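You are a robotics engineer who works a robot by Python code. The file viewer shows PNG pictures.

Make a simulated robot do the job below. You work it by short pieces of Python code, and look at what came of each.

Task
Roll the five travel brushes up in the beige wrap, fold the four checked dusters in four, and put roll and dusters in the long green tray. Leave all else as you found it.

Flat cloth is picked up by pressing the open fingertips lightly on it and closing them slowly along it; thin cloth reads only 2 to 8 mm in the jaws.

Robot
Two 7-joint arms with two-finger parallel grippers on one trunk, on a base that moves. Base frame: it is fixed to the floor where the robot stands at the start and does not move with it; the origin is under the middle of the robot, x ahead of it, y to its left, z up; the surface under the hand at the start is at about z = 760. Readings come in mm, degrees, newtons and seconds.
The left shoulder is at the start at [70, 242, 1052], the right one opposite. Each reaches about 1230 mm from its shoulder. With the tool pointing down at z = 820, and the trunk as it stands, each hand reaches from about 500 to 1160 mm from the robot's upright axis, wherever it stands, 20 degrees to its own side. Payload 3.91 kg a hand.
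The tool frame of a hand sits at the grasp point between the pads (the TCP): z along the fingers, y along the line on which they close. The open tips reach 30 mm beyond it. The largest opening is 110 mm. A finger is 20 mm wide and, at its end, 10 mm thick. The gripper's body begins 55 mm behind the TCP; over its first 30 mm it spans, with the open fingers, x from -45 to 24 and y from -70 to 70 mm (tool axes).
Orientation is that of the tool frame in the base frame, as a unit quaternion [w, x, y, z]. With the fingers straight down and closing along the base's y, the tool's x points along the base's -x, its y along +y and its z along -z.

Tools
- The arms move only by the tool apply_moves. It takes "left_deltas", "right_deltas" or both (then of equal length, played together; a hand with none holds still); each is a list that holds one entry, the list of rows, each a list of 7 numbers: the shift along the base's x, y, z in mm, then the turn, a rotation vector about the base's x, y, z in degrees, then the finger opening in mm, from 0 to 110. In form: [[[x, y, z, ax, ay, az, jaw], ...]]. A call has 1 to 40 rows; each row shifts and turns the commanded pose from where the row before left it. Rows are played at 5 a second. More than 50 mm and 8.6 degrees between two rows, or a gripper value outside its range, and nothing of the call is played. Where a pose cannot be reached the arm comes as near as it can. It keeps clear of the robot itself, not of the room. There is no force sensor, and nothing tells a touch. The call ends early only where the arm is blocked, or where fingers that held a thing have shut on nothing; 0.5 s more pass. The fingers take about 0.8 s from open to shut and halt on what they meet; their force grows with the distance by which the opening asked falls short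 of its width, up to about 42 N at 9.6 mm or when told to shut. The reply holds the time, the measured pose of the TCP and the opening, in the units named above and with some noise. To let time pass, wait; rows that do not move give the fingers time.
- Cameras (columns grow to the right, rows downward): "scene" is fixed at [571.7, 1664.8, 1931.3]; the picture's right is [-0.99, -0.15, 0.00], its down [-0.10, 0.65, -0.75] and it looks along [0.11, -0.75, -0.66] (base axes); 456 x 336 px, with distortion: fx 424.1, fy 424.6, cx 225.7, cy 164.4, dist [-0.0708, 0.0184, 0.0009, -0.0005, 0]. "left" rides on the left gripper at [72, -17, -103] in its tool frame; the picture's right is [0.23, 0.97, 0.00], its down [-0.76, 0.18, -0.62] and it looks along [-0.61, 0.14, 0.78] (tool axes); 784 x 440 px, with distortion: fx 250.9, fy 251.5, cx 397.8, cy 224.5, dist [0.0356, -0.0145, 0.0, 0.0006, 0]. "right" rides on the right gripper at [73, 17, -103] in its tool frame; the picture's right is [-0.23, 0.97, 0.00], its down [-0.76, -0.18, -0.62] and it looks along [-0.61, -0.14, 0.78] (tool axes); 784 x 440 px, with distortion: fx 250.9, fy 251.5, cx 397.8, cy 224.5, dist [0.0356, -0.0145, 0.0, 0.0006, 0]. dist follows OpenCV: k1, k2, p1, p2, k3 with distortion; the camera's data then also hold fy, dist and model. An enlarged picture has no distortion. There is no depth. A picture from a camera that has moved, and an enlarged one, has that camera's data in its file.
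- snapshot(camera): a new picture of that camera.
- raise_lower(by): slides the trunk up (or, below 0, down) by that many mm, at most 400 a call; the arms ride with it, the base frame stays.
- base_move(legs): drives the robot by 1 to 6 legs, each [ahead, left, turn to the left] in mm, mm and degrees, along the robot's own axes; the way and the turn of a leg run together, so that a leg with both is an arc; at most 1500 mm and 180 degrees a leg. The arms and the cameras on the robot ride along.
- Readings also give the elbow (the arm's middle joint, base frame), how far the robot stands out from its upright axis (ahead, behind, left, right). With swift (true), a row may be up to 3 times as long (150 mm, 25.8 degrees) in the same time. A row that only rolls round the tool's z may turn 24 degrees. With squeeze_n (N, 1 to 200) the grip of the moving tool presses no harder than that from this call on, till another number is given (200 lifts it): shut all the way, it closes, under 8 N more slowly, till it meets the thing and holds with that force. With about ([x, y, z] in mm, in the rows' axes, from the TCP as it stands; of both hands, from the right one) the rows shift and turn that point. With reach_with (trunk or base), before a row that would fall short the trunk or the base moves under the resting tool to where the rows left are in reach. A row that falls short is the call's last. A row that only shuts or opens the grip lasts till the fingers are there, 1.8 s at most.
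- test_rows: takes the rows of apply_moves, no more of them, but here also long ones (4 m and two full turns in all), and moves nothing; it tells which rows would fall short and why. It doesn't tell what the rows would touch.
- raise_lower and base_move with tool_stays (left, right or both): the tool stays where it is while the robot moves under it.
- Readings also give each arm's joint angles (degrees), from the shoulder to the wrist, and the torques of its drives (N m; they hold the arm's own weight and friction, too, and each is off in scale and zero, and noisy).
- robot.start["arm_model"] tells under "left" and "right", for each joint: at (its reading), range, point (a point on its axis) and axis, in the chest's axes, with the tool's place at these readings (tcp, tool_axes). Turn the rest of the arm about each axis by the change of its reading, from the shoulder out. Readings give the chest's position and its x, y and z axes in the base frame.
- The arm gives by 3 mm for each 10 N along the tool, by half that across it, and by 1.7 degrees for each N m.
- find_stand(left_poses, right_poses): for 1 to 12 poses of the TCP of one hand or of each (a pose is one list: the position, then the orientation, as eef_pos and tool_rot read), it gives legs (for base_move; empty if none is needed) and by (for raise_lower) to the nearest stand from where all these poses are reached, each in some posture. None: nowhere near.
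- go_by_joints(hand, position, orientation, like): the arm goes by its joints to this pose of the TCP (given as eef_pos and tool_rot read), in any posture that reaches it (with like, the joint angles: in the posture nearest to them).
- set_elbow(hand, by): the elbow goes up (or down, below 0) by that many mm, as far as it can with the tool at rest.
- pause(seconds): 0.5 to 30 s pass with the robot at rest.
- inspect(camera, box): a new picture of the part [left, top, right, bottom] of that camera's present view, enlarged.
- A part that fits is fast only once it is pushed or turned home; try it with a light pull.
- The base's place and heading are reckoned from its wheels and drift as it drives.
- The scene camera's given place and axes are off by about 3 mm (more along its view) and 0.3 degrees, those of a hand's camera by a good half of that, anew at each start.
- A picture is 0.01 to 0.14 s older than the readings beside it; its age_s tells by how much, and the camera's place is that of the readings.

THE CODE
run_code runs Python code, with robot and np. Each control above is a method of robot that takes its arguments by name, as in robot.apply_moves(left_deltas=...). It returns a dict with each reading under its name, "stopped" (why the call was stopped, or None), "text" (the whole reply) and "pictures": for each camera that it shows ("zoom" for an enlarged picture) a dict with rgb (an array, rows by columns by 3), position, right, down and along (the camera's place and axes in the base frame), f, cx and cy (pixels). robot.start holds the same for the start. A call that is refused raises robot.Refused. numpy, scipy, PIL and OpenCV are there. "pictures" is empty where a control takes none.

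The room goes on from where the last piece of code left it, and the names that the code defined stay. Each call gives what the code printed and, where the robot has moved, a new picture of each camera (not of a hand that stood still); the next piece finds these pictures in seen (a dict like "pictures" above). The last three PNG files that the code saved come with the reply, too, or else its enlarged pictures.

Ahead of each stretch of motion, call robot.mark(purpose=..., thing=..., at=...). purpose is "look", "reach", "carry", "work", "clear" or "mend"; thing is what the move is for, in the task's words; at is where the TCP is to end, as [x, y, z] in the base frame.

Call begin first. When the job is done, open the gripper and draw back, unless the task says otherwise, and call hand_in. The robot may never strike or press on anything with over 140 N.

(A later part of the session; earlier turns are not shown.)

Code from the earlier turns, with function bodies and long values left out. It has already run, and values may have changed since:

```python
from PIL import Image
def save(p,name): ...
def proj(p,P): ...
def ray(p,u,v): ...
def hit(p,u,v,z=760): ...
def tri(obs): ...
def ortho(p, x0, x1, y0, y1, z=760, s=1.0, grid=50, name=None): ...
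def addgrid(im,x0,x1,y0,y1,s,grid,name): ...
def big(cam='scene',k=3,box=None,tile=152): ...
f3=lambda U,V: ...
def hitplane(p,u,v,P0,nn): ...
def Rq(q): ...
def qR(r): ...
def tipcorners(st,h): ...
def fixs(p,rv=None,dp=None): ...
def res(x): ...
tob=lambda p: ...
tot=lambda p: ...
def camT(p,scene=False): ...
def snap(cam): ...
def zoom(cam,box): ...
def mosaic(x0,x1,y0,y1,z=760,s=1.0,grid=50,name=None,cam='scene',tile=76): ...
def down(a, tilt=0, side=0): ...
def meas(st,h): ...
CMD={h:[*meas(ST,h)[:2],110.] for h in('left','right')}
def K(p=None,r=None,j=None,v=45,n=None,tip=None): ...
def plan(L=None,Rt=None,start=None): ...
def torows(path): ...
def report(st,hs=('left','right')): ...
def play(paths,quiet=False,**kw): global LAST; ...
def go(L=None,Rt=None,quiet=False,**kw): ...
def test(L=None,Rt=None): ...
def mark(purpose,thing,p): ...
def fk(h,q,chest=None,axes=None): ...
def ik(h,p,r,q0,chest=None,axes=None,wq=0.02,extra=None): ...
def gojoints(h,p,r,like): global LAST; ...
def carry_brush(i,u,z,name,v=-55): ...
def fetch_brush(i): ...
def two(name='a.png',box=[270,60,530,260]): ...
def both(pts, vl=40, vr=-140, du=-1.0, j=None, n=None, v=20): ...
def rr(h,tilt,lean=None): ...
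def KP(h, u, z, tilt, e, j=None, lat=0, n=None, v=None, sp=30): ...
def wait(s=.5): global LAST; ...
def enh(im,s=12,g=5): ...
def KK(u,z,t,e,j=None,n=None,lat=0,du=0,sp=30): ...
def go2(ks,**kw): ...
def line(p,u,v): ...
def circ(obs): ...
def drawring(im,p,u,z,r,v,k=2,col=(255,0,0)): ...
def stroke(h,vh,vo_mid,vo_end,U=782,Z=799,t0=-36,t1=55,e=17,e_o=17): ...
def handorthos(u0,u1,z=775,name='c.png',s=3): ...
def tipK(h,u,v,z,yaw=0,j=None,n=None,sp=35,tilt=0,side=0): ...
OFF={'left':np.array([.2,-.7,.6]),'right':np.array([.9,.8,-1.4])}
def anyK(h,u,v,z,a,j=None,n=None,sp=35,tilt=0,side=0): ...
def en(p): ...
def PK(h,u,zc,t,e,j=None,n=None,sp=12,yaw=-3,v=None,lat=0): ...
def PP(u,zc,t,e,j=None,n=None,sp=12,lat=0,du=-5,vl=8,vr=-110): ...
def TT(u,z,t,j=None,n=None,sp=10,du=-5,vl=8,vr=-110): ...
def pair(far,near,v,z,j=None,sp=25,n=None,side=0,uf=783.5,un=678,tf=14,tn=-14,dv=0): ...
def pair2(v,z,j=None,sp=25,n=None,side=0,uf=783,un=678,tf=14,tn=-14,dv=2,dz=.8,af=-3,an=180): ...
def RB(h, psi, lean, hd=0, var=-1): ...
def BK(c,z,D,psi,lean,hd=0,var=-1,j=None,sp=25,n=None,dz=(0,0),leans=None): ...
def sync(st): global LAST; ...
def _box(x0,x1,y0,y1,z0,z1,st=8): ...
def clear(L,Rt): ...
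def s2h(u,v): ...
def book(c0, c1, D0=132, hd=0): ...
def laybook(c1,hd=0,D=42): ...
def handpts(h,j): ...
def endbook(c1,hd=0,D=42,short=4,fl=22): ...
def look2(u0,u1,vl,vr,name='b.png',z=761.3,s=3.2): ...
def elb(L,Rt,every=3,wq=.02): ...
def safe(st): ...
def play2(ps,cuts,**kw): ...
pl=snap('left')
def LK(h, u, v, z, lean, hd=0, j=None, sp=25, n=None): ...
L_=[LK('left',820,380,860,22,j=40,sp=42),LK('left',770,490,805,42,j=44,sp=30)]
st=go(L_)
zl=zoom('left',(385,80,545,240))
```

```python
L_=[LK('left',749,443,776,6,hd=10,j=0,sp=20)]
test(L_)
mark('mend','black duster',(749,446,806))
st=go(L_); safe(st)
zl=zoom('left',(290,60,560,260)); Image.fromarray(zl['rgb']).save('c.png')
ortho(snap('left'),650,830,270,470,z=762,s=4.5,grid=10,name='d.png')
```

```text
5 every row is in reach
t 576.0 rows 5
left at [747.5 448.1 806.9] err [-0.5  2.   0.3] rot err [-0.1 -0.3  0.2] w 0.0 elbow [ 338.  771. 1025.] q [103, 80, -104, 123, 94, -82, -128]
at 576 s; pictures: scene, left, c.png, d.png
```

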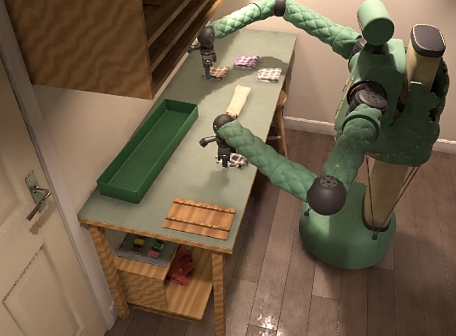

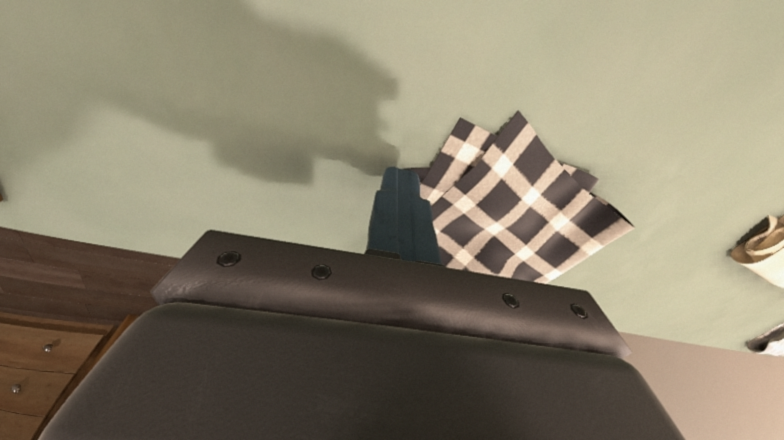

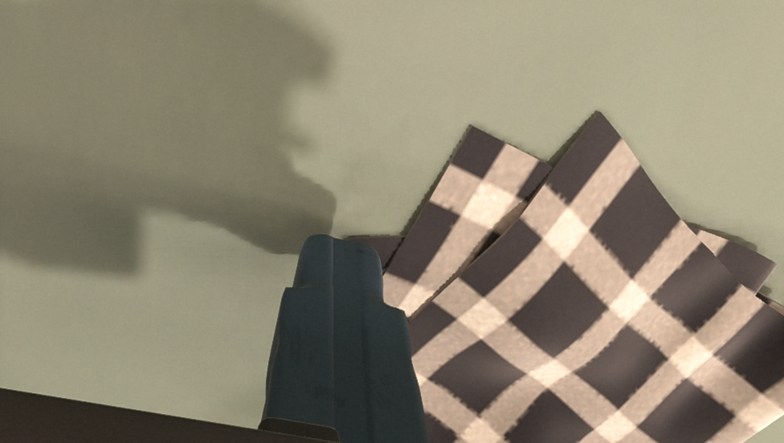

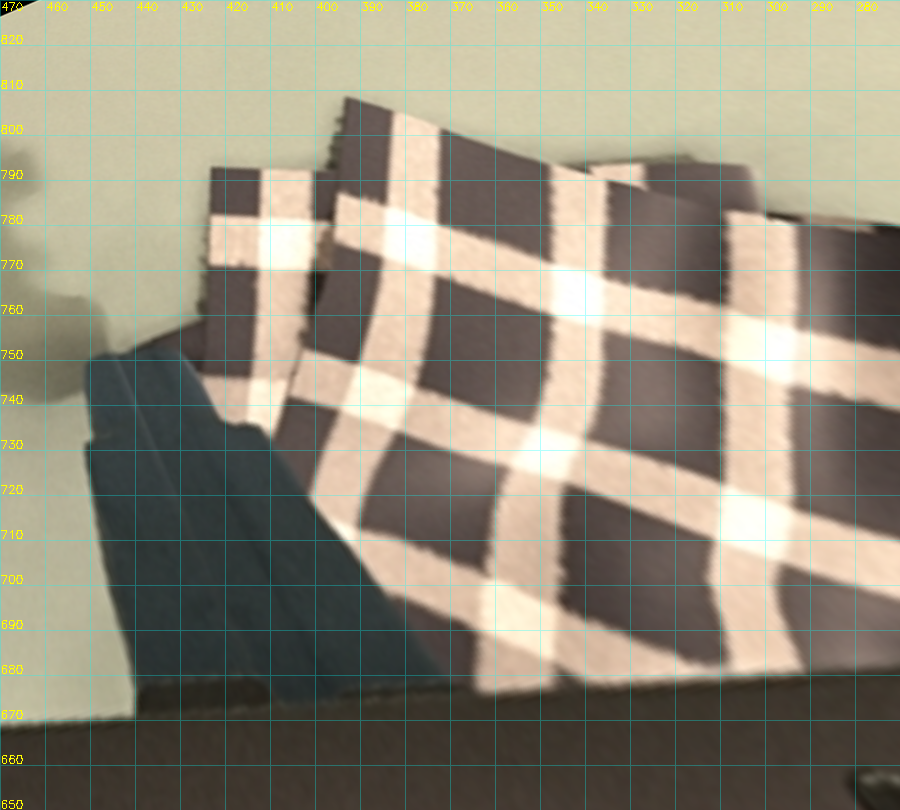

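```python
mark('mend','black duster',(787,437,790))
st=go([LK('left',747,437.5,759.3,0,hd=10,sp=8)],quiet=True); report(st,['left'])
st=go([LK('left',789,436,759.3,0,hd=-3,sp=8),LK('left',790,436,778,0,hd=-3,sp=12)])
ortho(snap('left'),650,830,270,470,z=762,s=4.5,grid=10,name='d.png')
Image.fromarray(zoom('scene',(205,130,265,175))['rgb']).save('e.png')
```

```text
left at [746.2 439.5 791.4] err [-0.4  1.9  1.3] rot err [-0.1 -0.   0.2] w 0.0 elbow [ 362.  765. 1027.] q [102, 78, -105, 124, 90, -85, -124]
t 578.7 rows 7
left at [789.2 437.5 809.4] err [-0.4  1.4  0.6] rot err [-0.2  0.1  0. ] w 0.0 elbow [ 396.  755. 1039.] q [103, 74, -105, 119, 92, -86, -139]
at 579 s; pictures: scene, left, d.png, e.png
```

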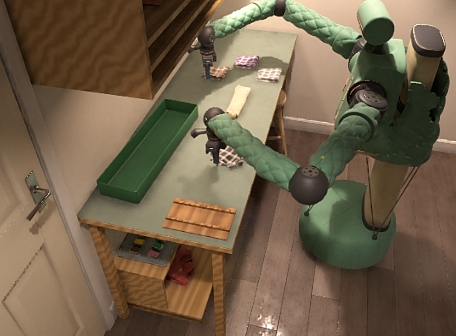

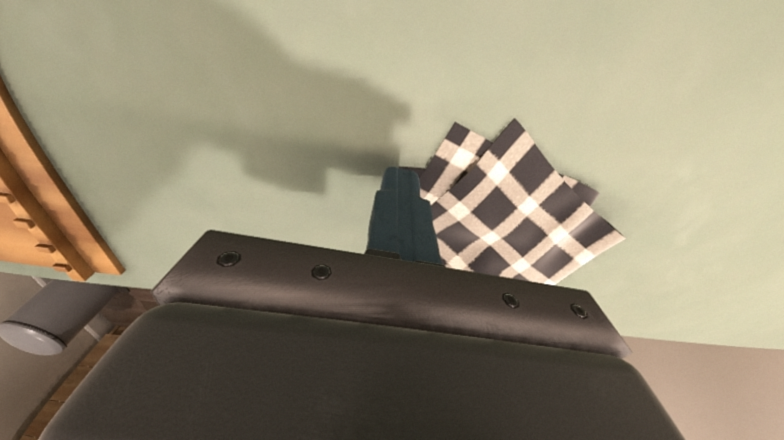

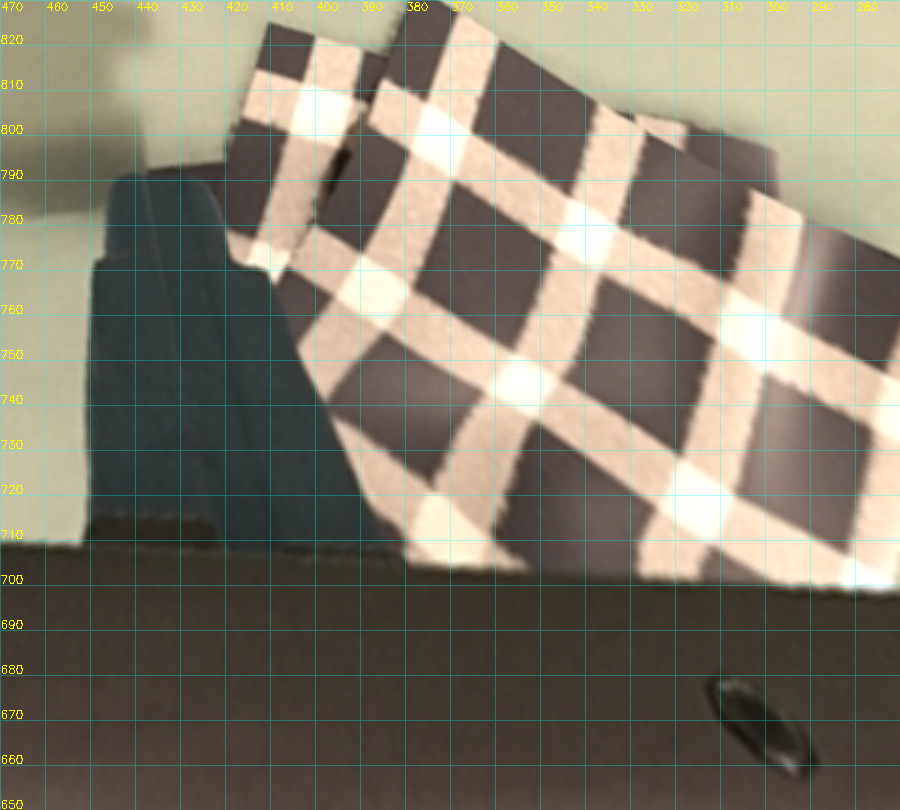

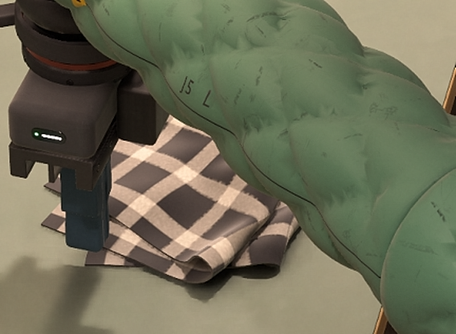

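```python
mark('mend','black duster',(781,430,792))
st=go([LK('left',808,408,775,0,hd=-12,sp=14),LK('left',812,401,760.0,0,hd=-14,sp=8)],quiet=True); report(st,['left'])
Image.fromarray(zoom('left',(290,60,560,260))['rgb']).save('c.png')
```

```text
left at [811.  403.4 791.7] err [-0.6  2.3  0.9] rot err [-0.1  0.2 -0.1] w 0.0 elbow [ 436.  738. 1044.] q [103, 69, -107, 117, 92, -83, -147]
at 580 s; pictures: scene, left, c.png
```

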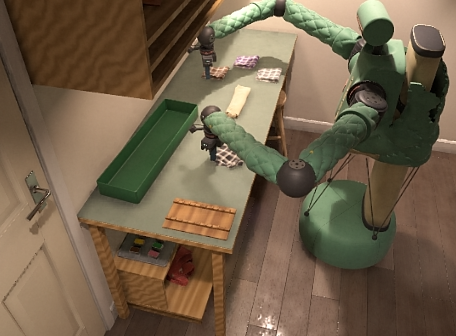

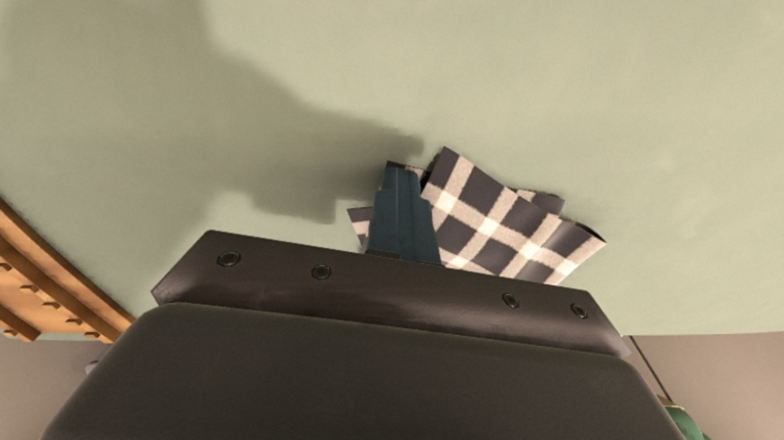

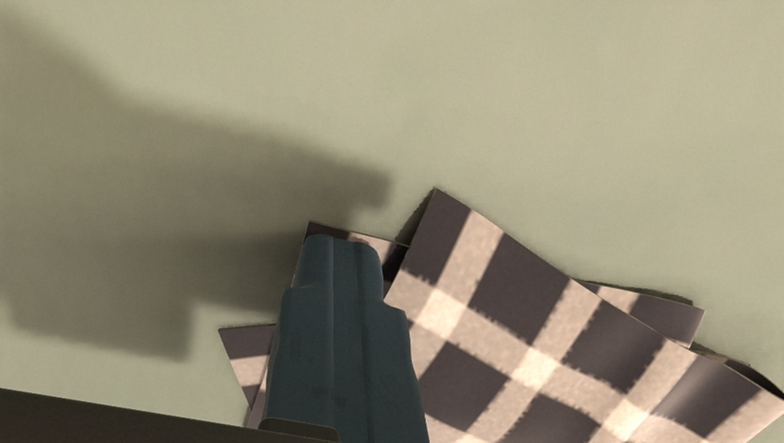

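```python
st=go([LK('left',798,417,760.4,0,hd=-6,sp=7),LK('left',783,431,761.2,0,hd=3,sp=7)])
Image.fromarray(zoom('left',(290,60,560,260))['rgb']).save('c.png')
Image.fromarray(zoom('scene',(205,130,265,175))['rgb']).save('e.png')
```

```text
t 581.6 rows 6
left at [781.4 433.2 792.1] err [-1.2  2.1  0.1] rot err [-0.3 -0.1 -0.2] w 0.0 elbow [ 394.  755. 1034.] q [103, 74, -106, 120, 91, -84, -132]
at 582 s; pictures: scene, left, c.png, e.png
```

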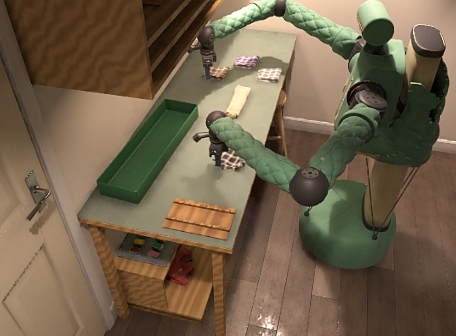

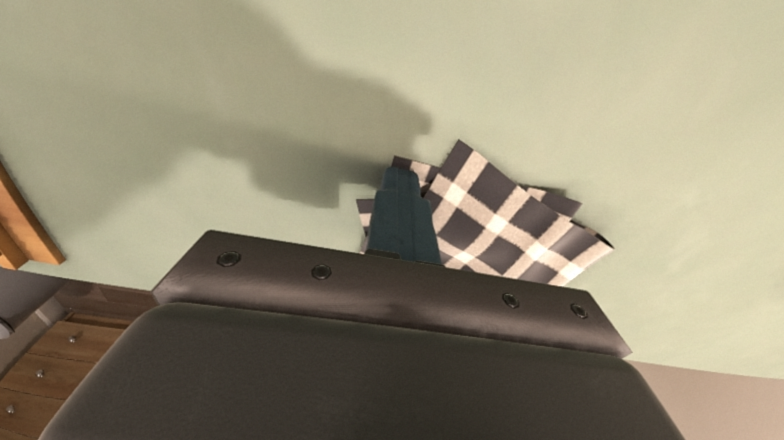

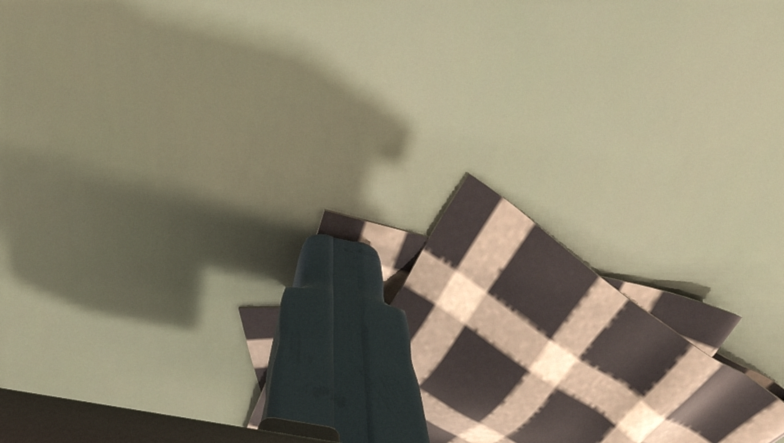

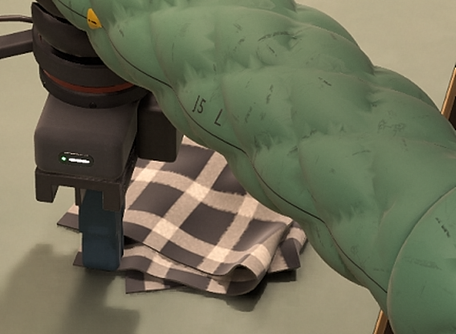

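```python
ortho(snap('left'),680,850,280,490,z=762,s=4.5,grid=10,name='d.png')
```

```text
at 582 s; pictures: d.png
```

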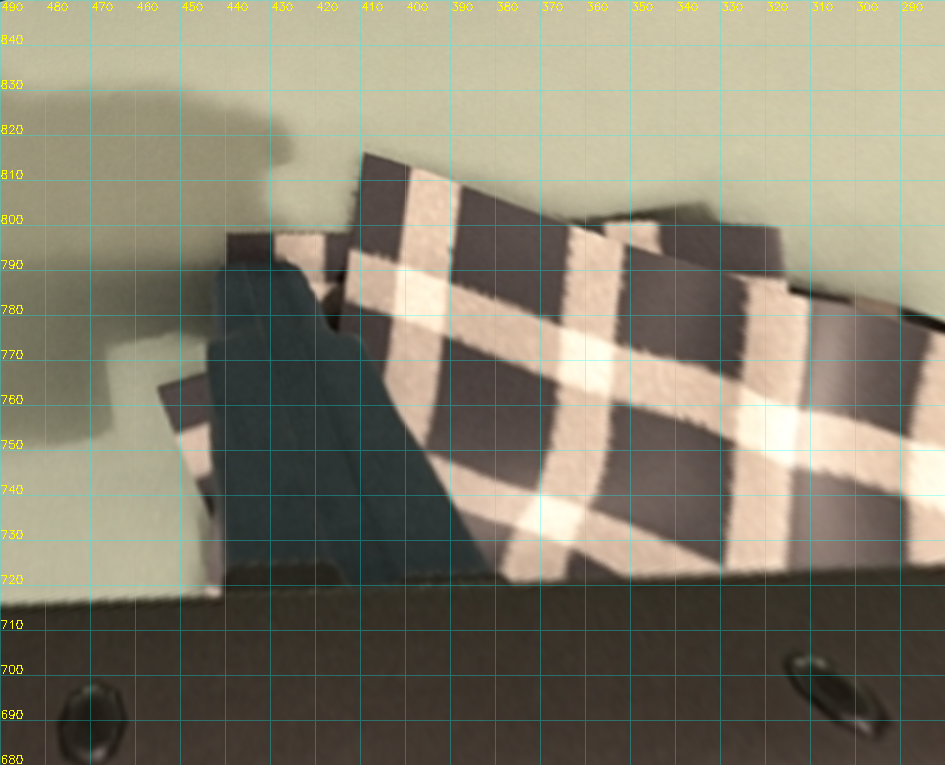

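```python
def dirv(a): return np.array([np.cos(np.radians(a)),np.sin(np.radians(a))])
C1=np.array([816.,409.]); pc=C1+16*dirv(210); print(pc)
L_=[anyK('left',785,440,790,8,j=8,sp=15),anyK('left',795,540,830,70,j=30,sp=35),anyK('left',800,590,815,125,j=36,sp=35)]
R_=[K(),anyK('right',890,170,865,-35,j=36,sp=45),anyK('right',pc[0],pc[1],792,-60,j=36,sp=35)]
test(L_,R_); clear(L_,R_); elb(L_,R_,every=6)
```

```text
[802.14359354 401.        ]
18 every row is in reach
gap [420, 423, 427, 428, 410, 384, 353, 321, 289, 260, 236, 216, 196, 171, 147, 125, 100, 74, 54]
low [762, 776, 790, 798, 805, 812, 818, 823, 826, 829, 831, 831, 829, 827, 825, 822, 810, 800, 792]
left 0 [783. 431. 792.] elbow [ 401.  751. 1035.] wrist [783. 431. 982.] [102, 73, -107, 119, 91, -84, -133] 0.0
left 6 [789. 483. 848.] elbow [ 372.  760. 1041.] wrist [ 789.  483. 1038.] [106, 76, -105, 115, 94, -89, -105] 0.0
left 12 [796. 553. 859.] elbow [ 344.  768. 1036.] wrist [ 796.  553. 1049.] [107, 80, -105, 110, 94, -91, -69] 0.0
left 18 [800. 590. 846.] elbow [ 333.  770. 1031.] wrist [ 800.  590. 1036.] [107, 81, -105, 107, 93, -90, -30] 0.0
right 0 [980. -97. 890.] elbow [ 691. -503. 1103.] wrist [ 981.  -96. 1080.] [103, 33, -100, 92, 101, -87, -142] 0.0
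right 6 [950.  -7. 892.] elbow [ 715. -446. 1119.] wrist [ 951.   -7. 1082.] [104, 26, -101, 93, 103, -85, -109] 0.0
right 12 [871. 220. 889.] elbow [ 749. -261. 1144.] wrist [ 871.  220. 1079.] [106, 6, -101, 88, 106, -81, -60] 0.0
right 18 [802. 401. 822.] elbow [ 733.  -85. 1110.] wrist [ 802.  401. 1012.] [103, -13, -104, 76, 106, -78, -34] 0.0
at 582 s; pictures: scene
```

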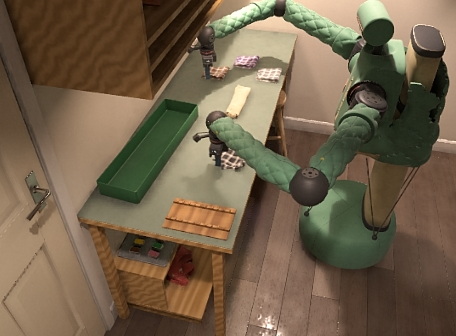

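```python
mark('mend','black duster',(pc[0],pc[1],822))
st=play2(plan(L_,R_),[11])
ortho(snap('right'),680,850,280,490,z=763,s=4.5,grid=10,name='d.png')
ortho(snap('left'),650,850,280,490,z=763,s=4,grid=10,name='e.png')
```

```text
t 584.8 rows 11
left at [794.1 547.3 859.9] err [-0.9  2.8 -0.7] rot err [0.  0.  0.1] w 28.9 elbow [ 340.  770. 1037.] q [107, 80, -103, 112, 94, -92, -75]
right at [883.5 187.8 894.4] err [-0.2  1.6 -0.2] rot err [-0.3  0.2 -0.4] w 35.7 elbow [ 745. -296. 1150.] q [106, 10, -101, 91, 106, -82, -64]
t 586.8 rows 7
left at [799.1 592.6 845.2] err [-0.5  2.5 -0.6] rot err [-0.1  0.2 -0.3] w 35.0 elbow [ 327.  774. 1029.] q [106, 82, -103, 109, 93, -92, -29]
right at [801.6 401.6 822.6] err [-0.3  0.8  0.2] rot err [0.1 0.4 0.1] w 35.7 elbow [ 734.  -92. 1119.] q [103, -12, -103, 78, 106, -77, -33]
at 587 s; pictures: scene, right, left, d.png, e.png
```

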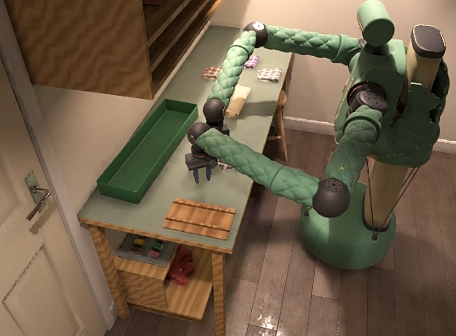

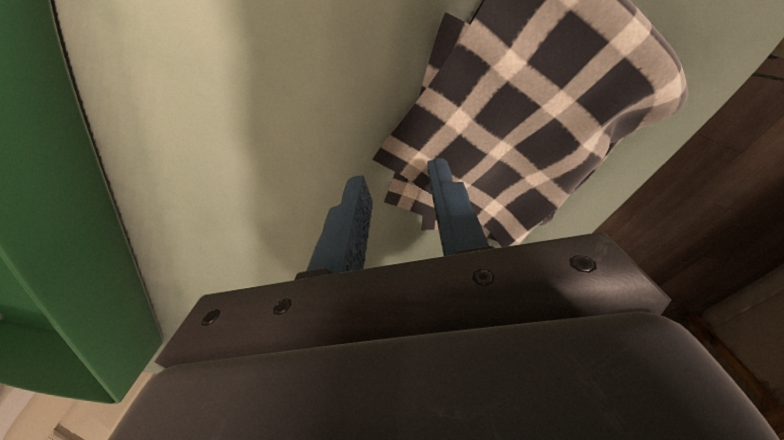

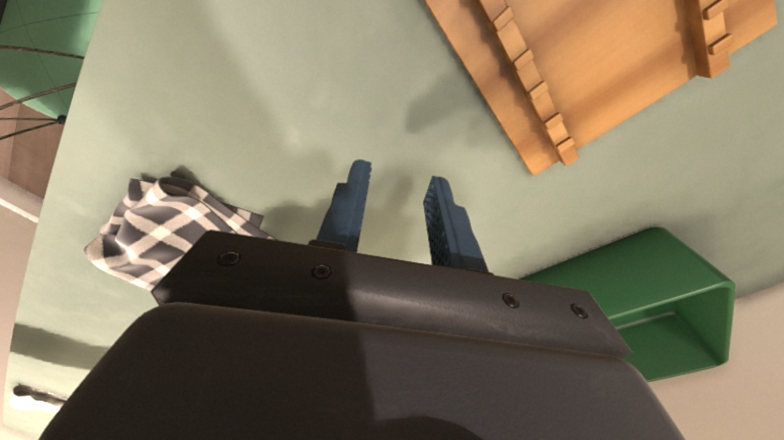

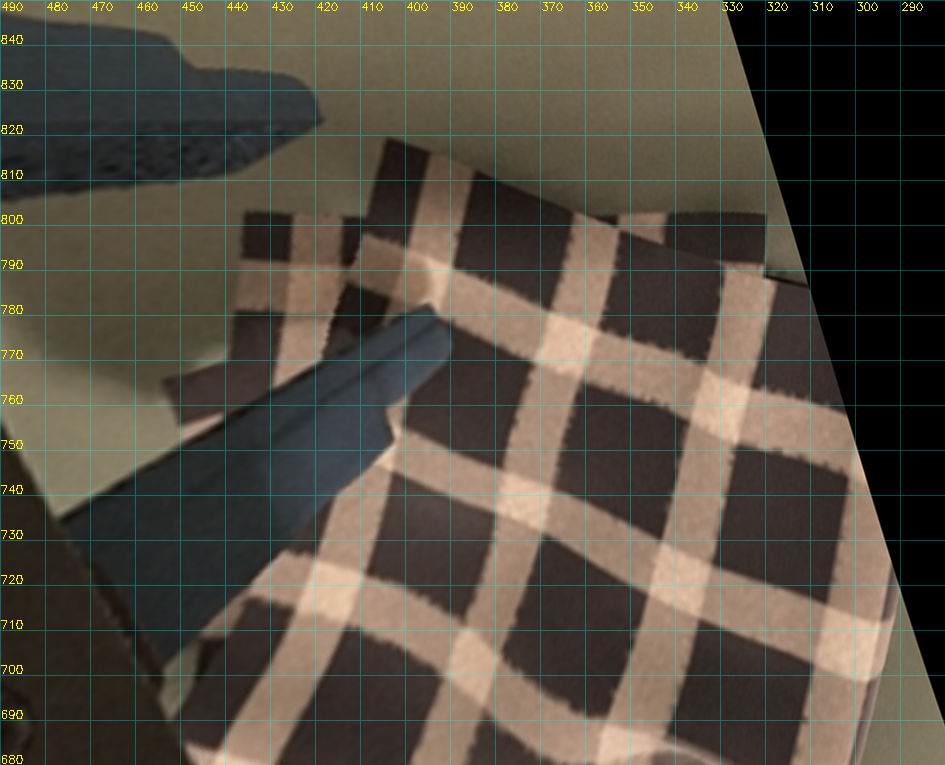

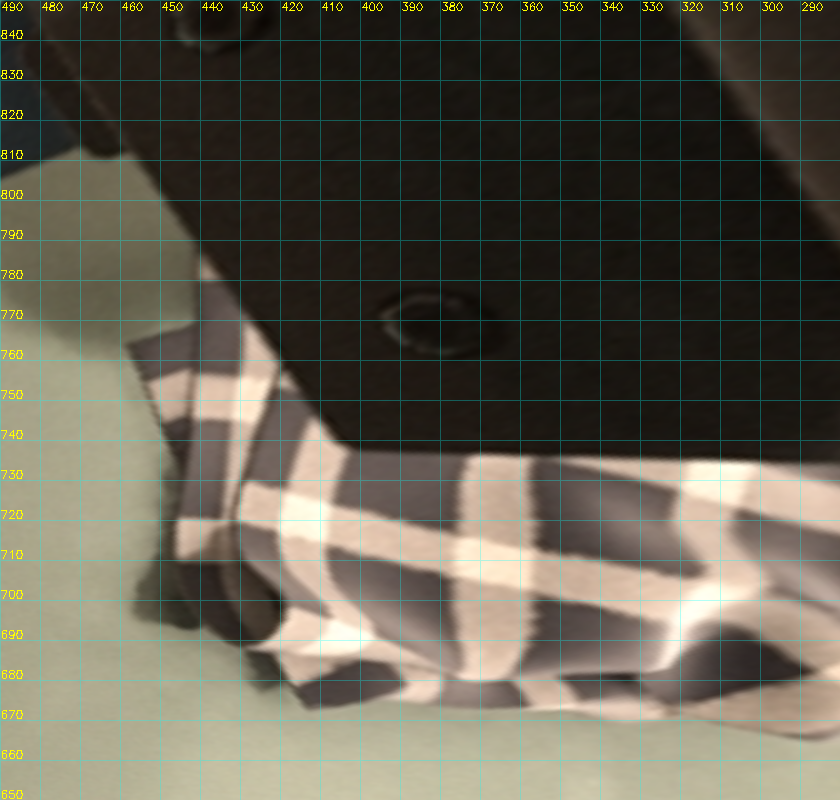

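```python
OFF['left']=np.array([.3,-2.2,.5]); OFF['right']=np.array([.2,-.7,.3])
C1=np.array([819.,404.]); p0=C1+20*dirv(210); p1=C1+13*dirv(210)
mark('mend','black duster',(p0[0],p0[1],790))
st=go(None,[anyK('right',p0[0],p0[1],759.9,-60,j=31,sp=12,tilt=2,side=1)])
CMD['right'][2]=30
st=go(None,[anyK('right',p1[0],p1[1],759.7,-60,j=1,n=7,tilt=1,side=.5)])
Image.fromarray(zoom('right',(290,60,520,240))['rgb']).save('c.png')
```

```text
t 587.9 rows 3
right at [802.  395.3 792.9] err [-1.   1.5  2.7] rot err [-0.1  0.1 -0.1] w 28.9 elbow [ 738.  -93. 1096.] q [101, -12, -104, 78, 106, -78, -34]
t 589.5 rows 7
right at [807.3 398.3 792.7] err [-1.2  1.3  2.7] rot err [-0.5  0.5 -0.3] w 2.0 elbow [ 737.  -89. 1098.] q [101, -12, -104, 77, 106, -77, -34]
at 589 s; pictures: scene, right, c.png
```

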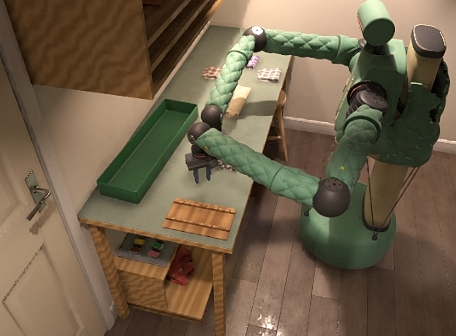

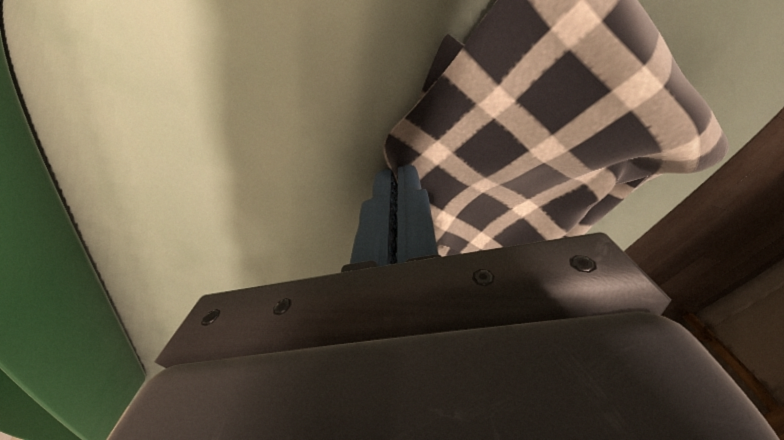

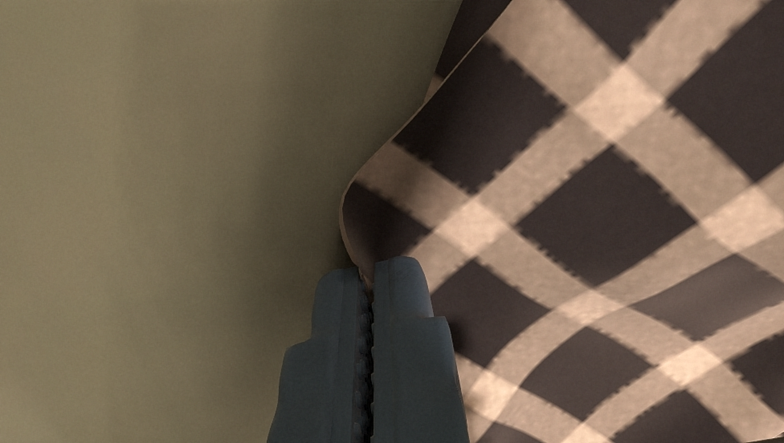

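```python
R_=[anyK('right',803,395,785,-60,sp=14),anyK('right',775,372,835,-72,sp=22,side=-12),anyK('right',742,335,848,-88,sp=22,side=-28)]
L_=[K(),anyK('left',797,560,812,115,sp=25),anyK('left',790,500,805,110,sp=25)]
test(L_,R_); clear(L_,R_)
mark('mend','black duster',(742,321,875))
st=go(L_,R_); safe(st)
ortho(snap('left'),680,850,330,500,z=763,s=4.5,grid=10,name='d.png')
Image.fromarray(zoom('scene',(205,125,265,175))['rgb']).save('e.png')
```

```text
8 every row is in reach
gap [60, 60, 62, 73, 82, 91, 93, 94, 96]
low [760, 772, 787, 804, 814, 812, 810, 807, 806]
t 592.2 rows 8
left at [789.9 499.5 836.1] err [-0.4  1.7  0.6] rot err [0.2 0.  0.1] w 35.0 elbow [ 361.  765. 1039.] q [106, 78, -105, 116, 93, -89, -33]
right at [742.5 321.1 874.4] err [ 0.3  0.9 -0.4] rot err [-0.1  0.3 -0. ] w 2.0 elbow [ 753. -267. 1129.] q [104, 7, -99, 105, 98, -52, 6]
at 592 s; pictures: scene, right, left, d.png, e.png
```

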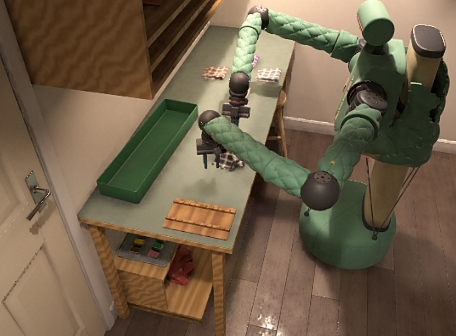

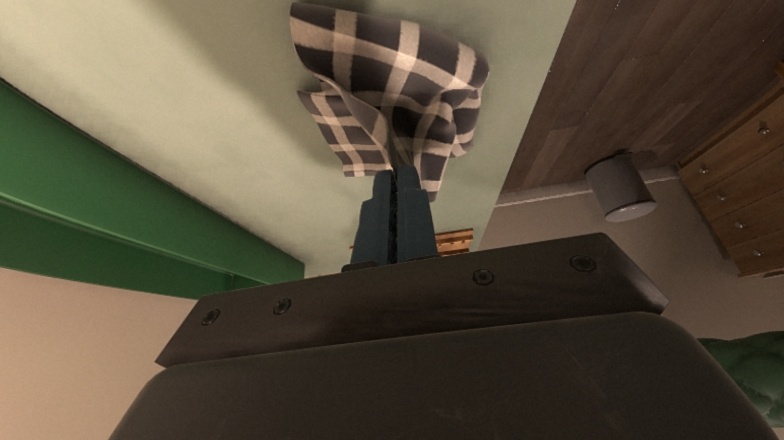

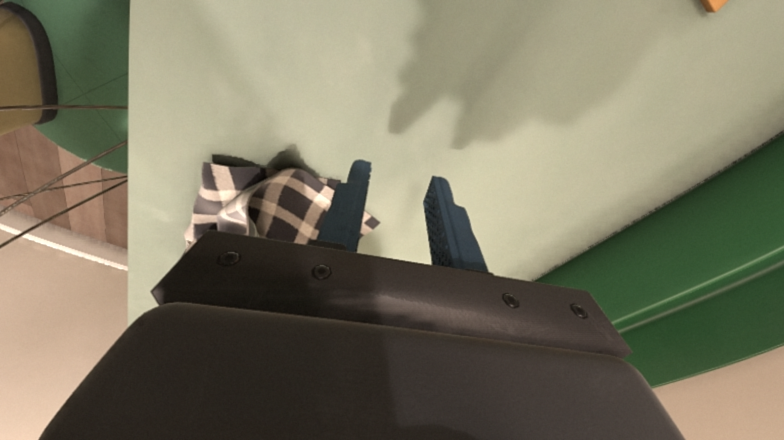

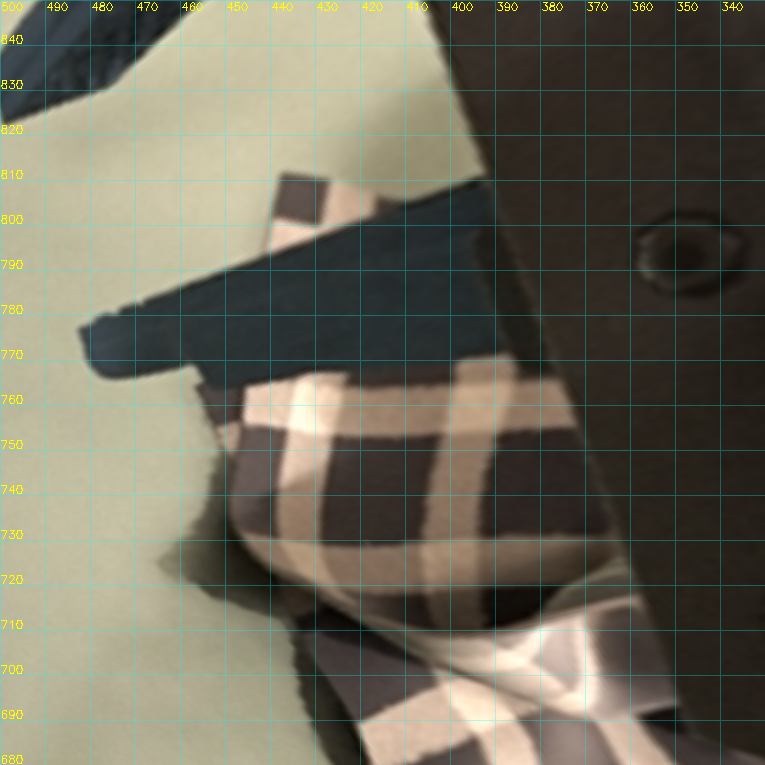

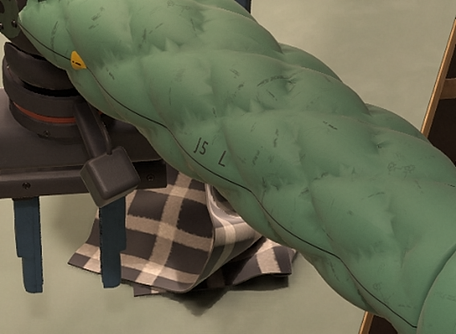

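```python
C2=np.array([811.,438.]); p0=C2+20*dirv(212); p1=C2+14*dirv(212); print(p0,p1)
L_=[anyK('left',p0[0],p0[1]+8,790,120,j=32,sp=25),anyK('left',p0[0],p0[1],759.9,120,j=31,sp=11,tilt=2,side=1)]
test(L_,[K()]); clear(L_,[K()])
```

```text
[794.03903808 427.40161472] [799.12732665 430.5811303 ]
6 every row is in reach
gap [96, 71, 41, 24, 18, 12, 12]
low [806, 802, 796, 790, 780, 768, 759]
at 592 s; pictures: scene
```

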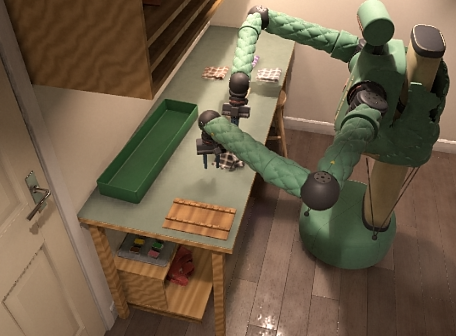

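```python
p0=C2+np.array([-19,-10.]); p1=C2+np.array([-13,-8.])
L_=[anyK('left',p0[0],p0[1]+8,790,110,j=32,sp=25),anyK('left',p0[0],p0[1],759.9,110,j=31,sp=11,tilt=2,side=1)]
R_=[anyK('right',740,328,848,-88,sp=22,side=-34),K()]
clear(L_,R_)
mark('mend','black duster',(p0[0],p0[1],790))
st=go(L_,R_)
ortho(snap('left'),730,850,370,500,z=763,s=6,grid=10,name='d.png')
```

```text
gap [96, 76, 53, 38, 31, 27, 26]
low [806, 802, 796, 790, 780, 768, 759]
t 594.4 rows 6
left at [793.4 428.  791.9] err [0.1 1.6 1.5] rot err [0.2 0.1 0.1] w 27.9 elbow [ 412.  748. 1040.] q [103, 72, -107, 118, 93, -85, -25]
right at [740.6 311.2 873.1] err [ 0.4  0.7 -0.1] rot err [-0.4  0.3  0.2] w 2.0 elbow [ 754. -292. 1116.] q [102, 10, -99, 108, 95, -47, 7]
at 594 s; pictures: scene, right, left, d.png
```

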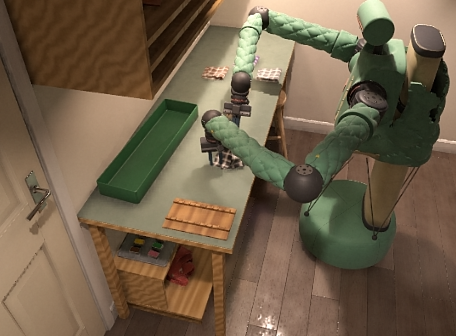

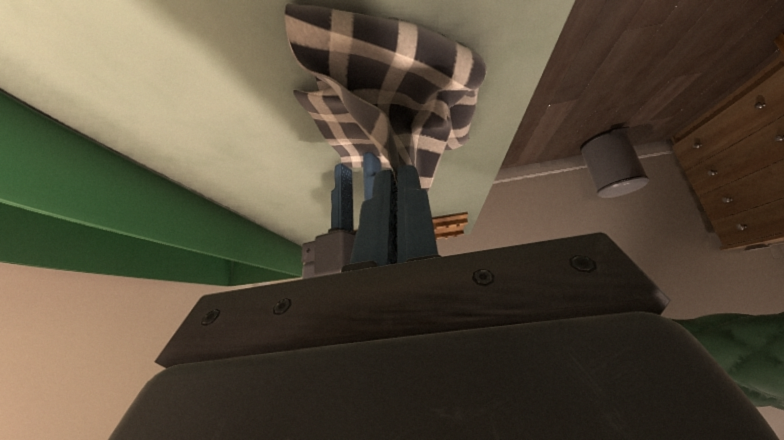

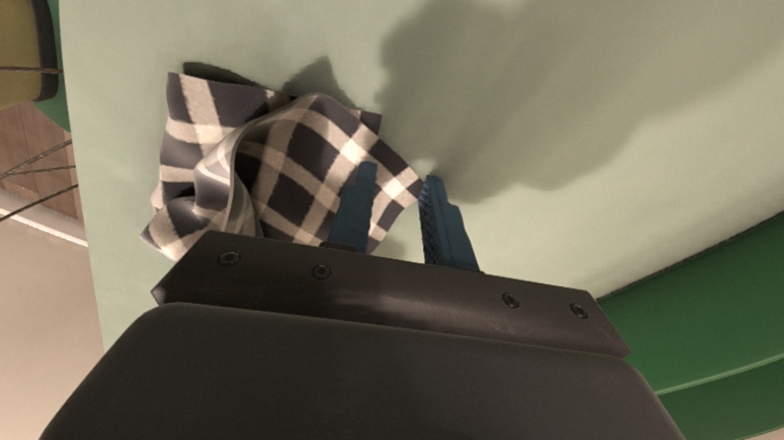

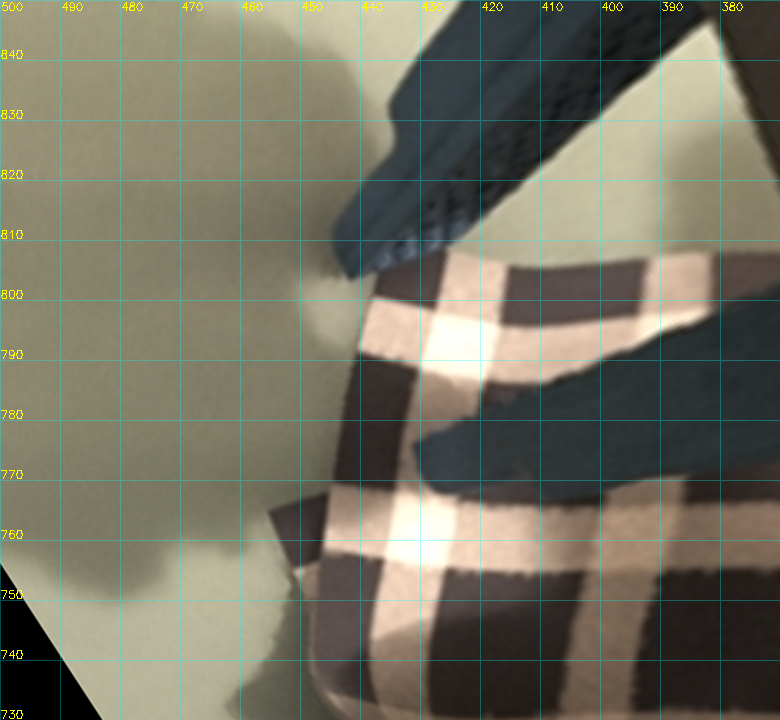

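```python
CMD['left'][2]=29
st=go([anyK('left',p1[0]-1,p1[1],759.6,110,j=1,n=7,tilt=1,side=.5)])
L_=[anyK('left',795,432,790,112,sp=15),anyK('left',760,455,880,135,sp=30,tilt=-10),anyK('left',715,468,965,165,sp=30,tilt=-25),anyK('left',700,470,1005,175,sp=25,tilt=-32)]
R_=[anyK('right',738,322,856,-90,sp=15,side=-32),anyK('right',725,275,900,-110,sp=30,side=-18,tilt=-10),anyK('right',705,245,965,-135,sp=30,side=-5,tilt=-25),anyK('right',700,238,1005,-145,sp=25,tilt=-32)]
test(L_,R_); clear(L_,R_); elb(L_,R_,every=4)
```

```text
t 596.4 rows 7
left at [797.  429.7 791.5] err [-0.8  1.6  1.4] rot err [ 0.3 -0.1 -0.3] w 0.0 elbow [ 412.  748. 1040.] q [102, 72, -106, 118, 92, -84, -26]
12 every row is in reach
gap [27, 28, 34, 48, 63, 74, 78, 82, 82, 81, 78, 78, 77]
low [760, 772, 788, 810, 837, 864, 886, 904, 921, 937, 955, 977, 998]
left 0 [798. 428. 790.] elbow [ 418.  746. 1038.] wrist [801. 430. 980.] [102, 71, -107, 116, 92, -84, -26] 0.0
left 4 [777. 441. 868.] elbow [ 373.  761. 1047.] wrist [ 760.  443. 1057.] [107, 76, -103, 121, 92, -87, -12] 0.0
left 8 [728. 461. 953.] elbow [ 293.  779. 1036.] wrist [ 670.  464. 1134.] [113, 85, -98, 129, 90, -87, 14] 0.0
left 12 [ 684.  468. 1031.] elbow [ 237.  785. 1018.] wrist [ 584.  468. 1192.] [119, 91, -92, 135, 87, -86, 39] 0.0
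right 0 [740. 311. 873.] elbow [ 755. -290. 1110.] wrist [ 740.  204. 1031.] [102, 10, -99, 107, 95, -46, 6] 0.0
right 4 [730. 285. 904.] elbow [ 737. -284. 1179.] wrist [ 710.  205. 1075.] [109, 9, -101, 109, 95, -53, 24] 0.0
right 8 [706. 251. 959.] elbow [ 691. -264. 1283.] wrist [ 646.  213. 1135.] [122, 7, -103, 114, 94, -64, 52] 0.0
right 12 [ 684.  237. 1031.] elbow [ 625. -228. 1373.] wrist [ 584.  237. 1192.] [133, 3, -103, 114, 96, -74, 75] 0.0
at 596 s; pictures: scene, left
```

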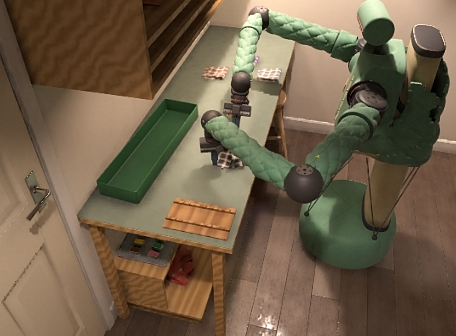

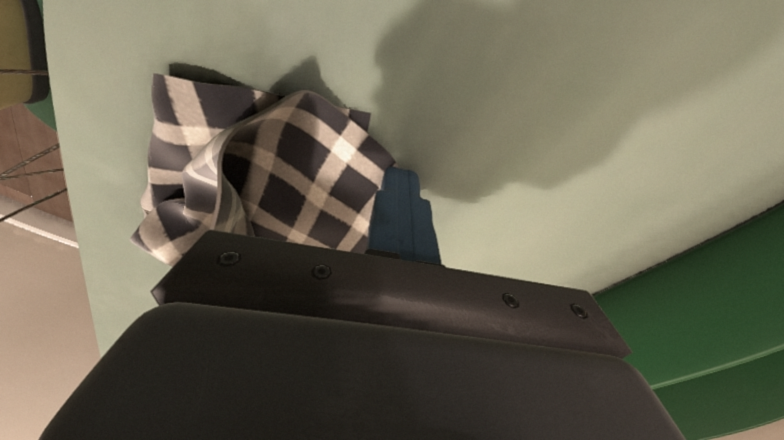

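```python
Image.fromarray(zoom('left',(290,80,480,260))['rgb']).save('c.png')
ortho(snap('left'),730,850,370,500,z=763,s=6,grid=10,name='d.png')
Image.fromarray(zoom('right',(290,80,480,220))['rgb']).save('e.png')
```

```text
at 596 s; pictures: c.png, d.png, e.png
```

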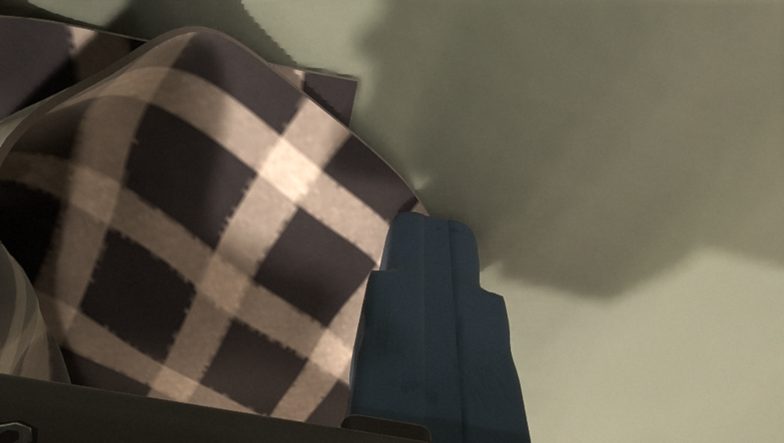

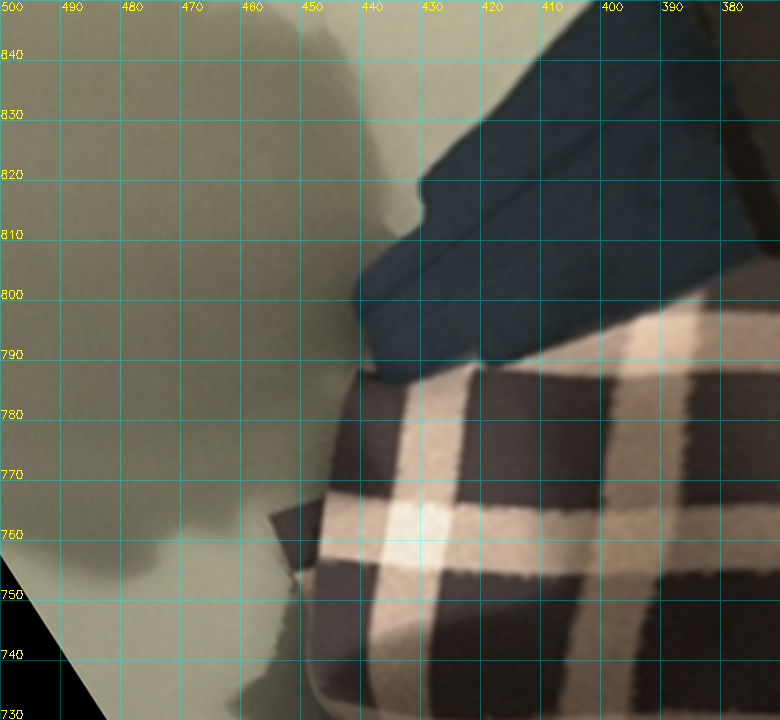

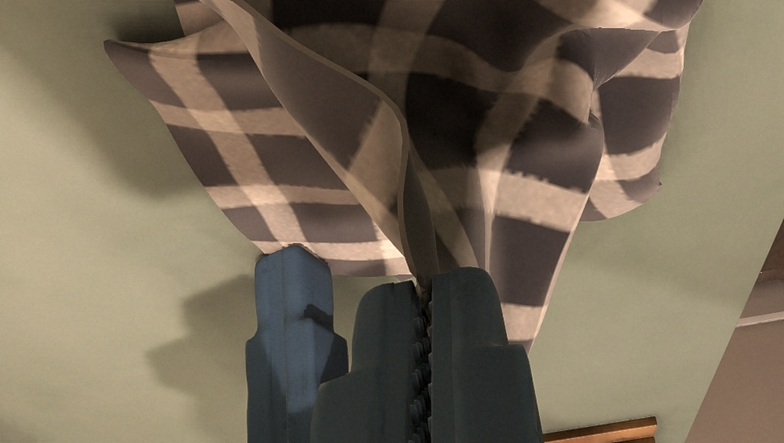

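```python
p0=np.array([785.,424.])
mark('mend','black duster',(p0[0],p0[1],789))
st=go([anyK('left',794,428,769,110,j=14,n=2),anyK('left',p0[0],p0[1],768,110,j=36,n=2),anyK('left',p0[0],p0[1],759.0,110,j=36,n=2)])
CMD['left'][2]=34
st=go([anyK('left',p0[0]+2,p0[1],759.0,110,j=1,n=8)])
Image.fromarray(zoom('left',(290,80,480,260))['rgb']).save('c.png')
```

```text
t 597.9 rows 6
left at [784.9 423.1 792.3] err [-0.4  1.3  2.8] rot err [-0.1 -0.2 -0.2] w 36.0 elbow [ 404.  751. 1037.] q [102, 73, -106, 120, 90, -84, -24]
t 609.2 rows 8
left at [787.3 423.9 791.5] err [0.  2.1 2. ] rot err [-0.  -0.3 -0.1] w 0.0 elbow [ 406.  751. 1040.] q [103, 73, -107, 120, 90, -84, -24]
at 609 s; pictures: scene, left, c.png
```

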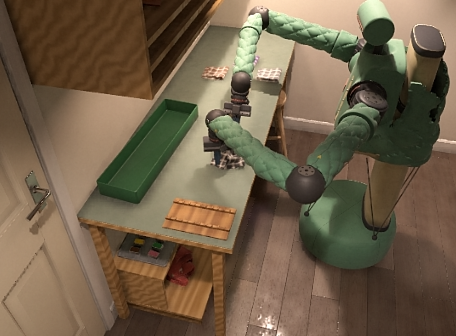

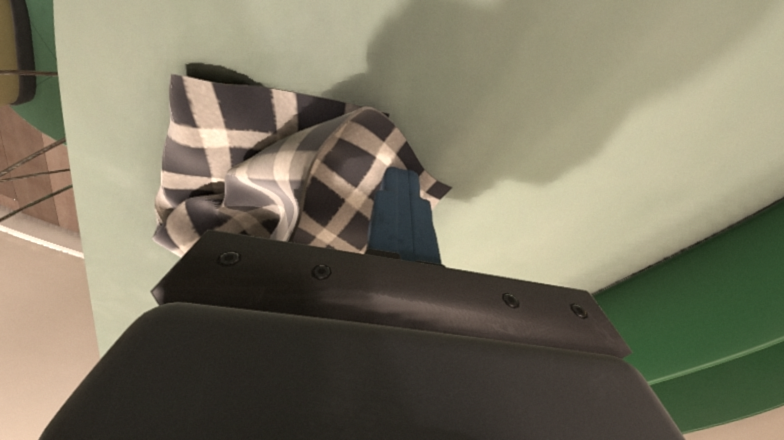

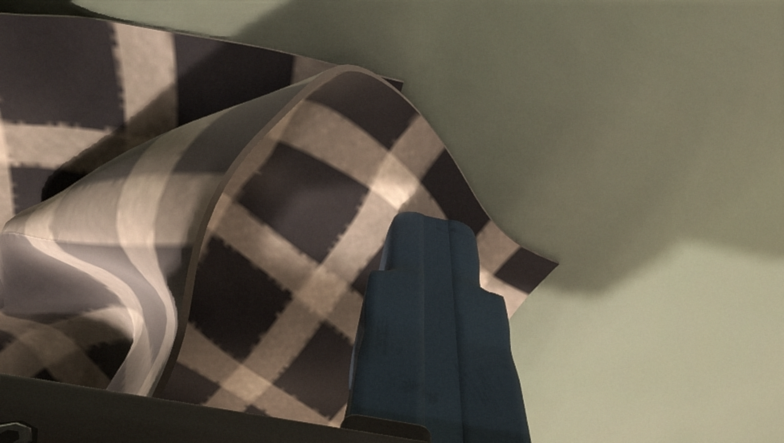

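```python
ortho(snap('left'),730,860,370,500,z=762,s=6,grid=10,name='d.png')
ortho(snap('right'),730,860,350,480,z=762,s=6,grid=10,name='e.png')
```

```text
at 609 s; pictures: d.png, e.png
```

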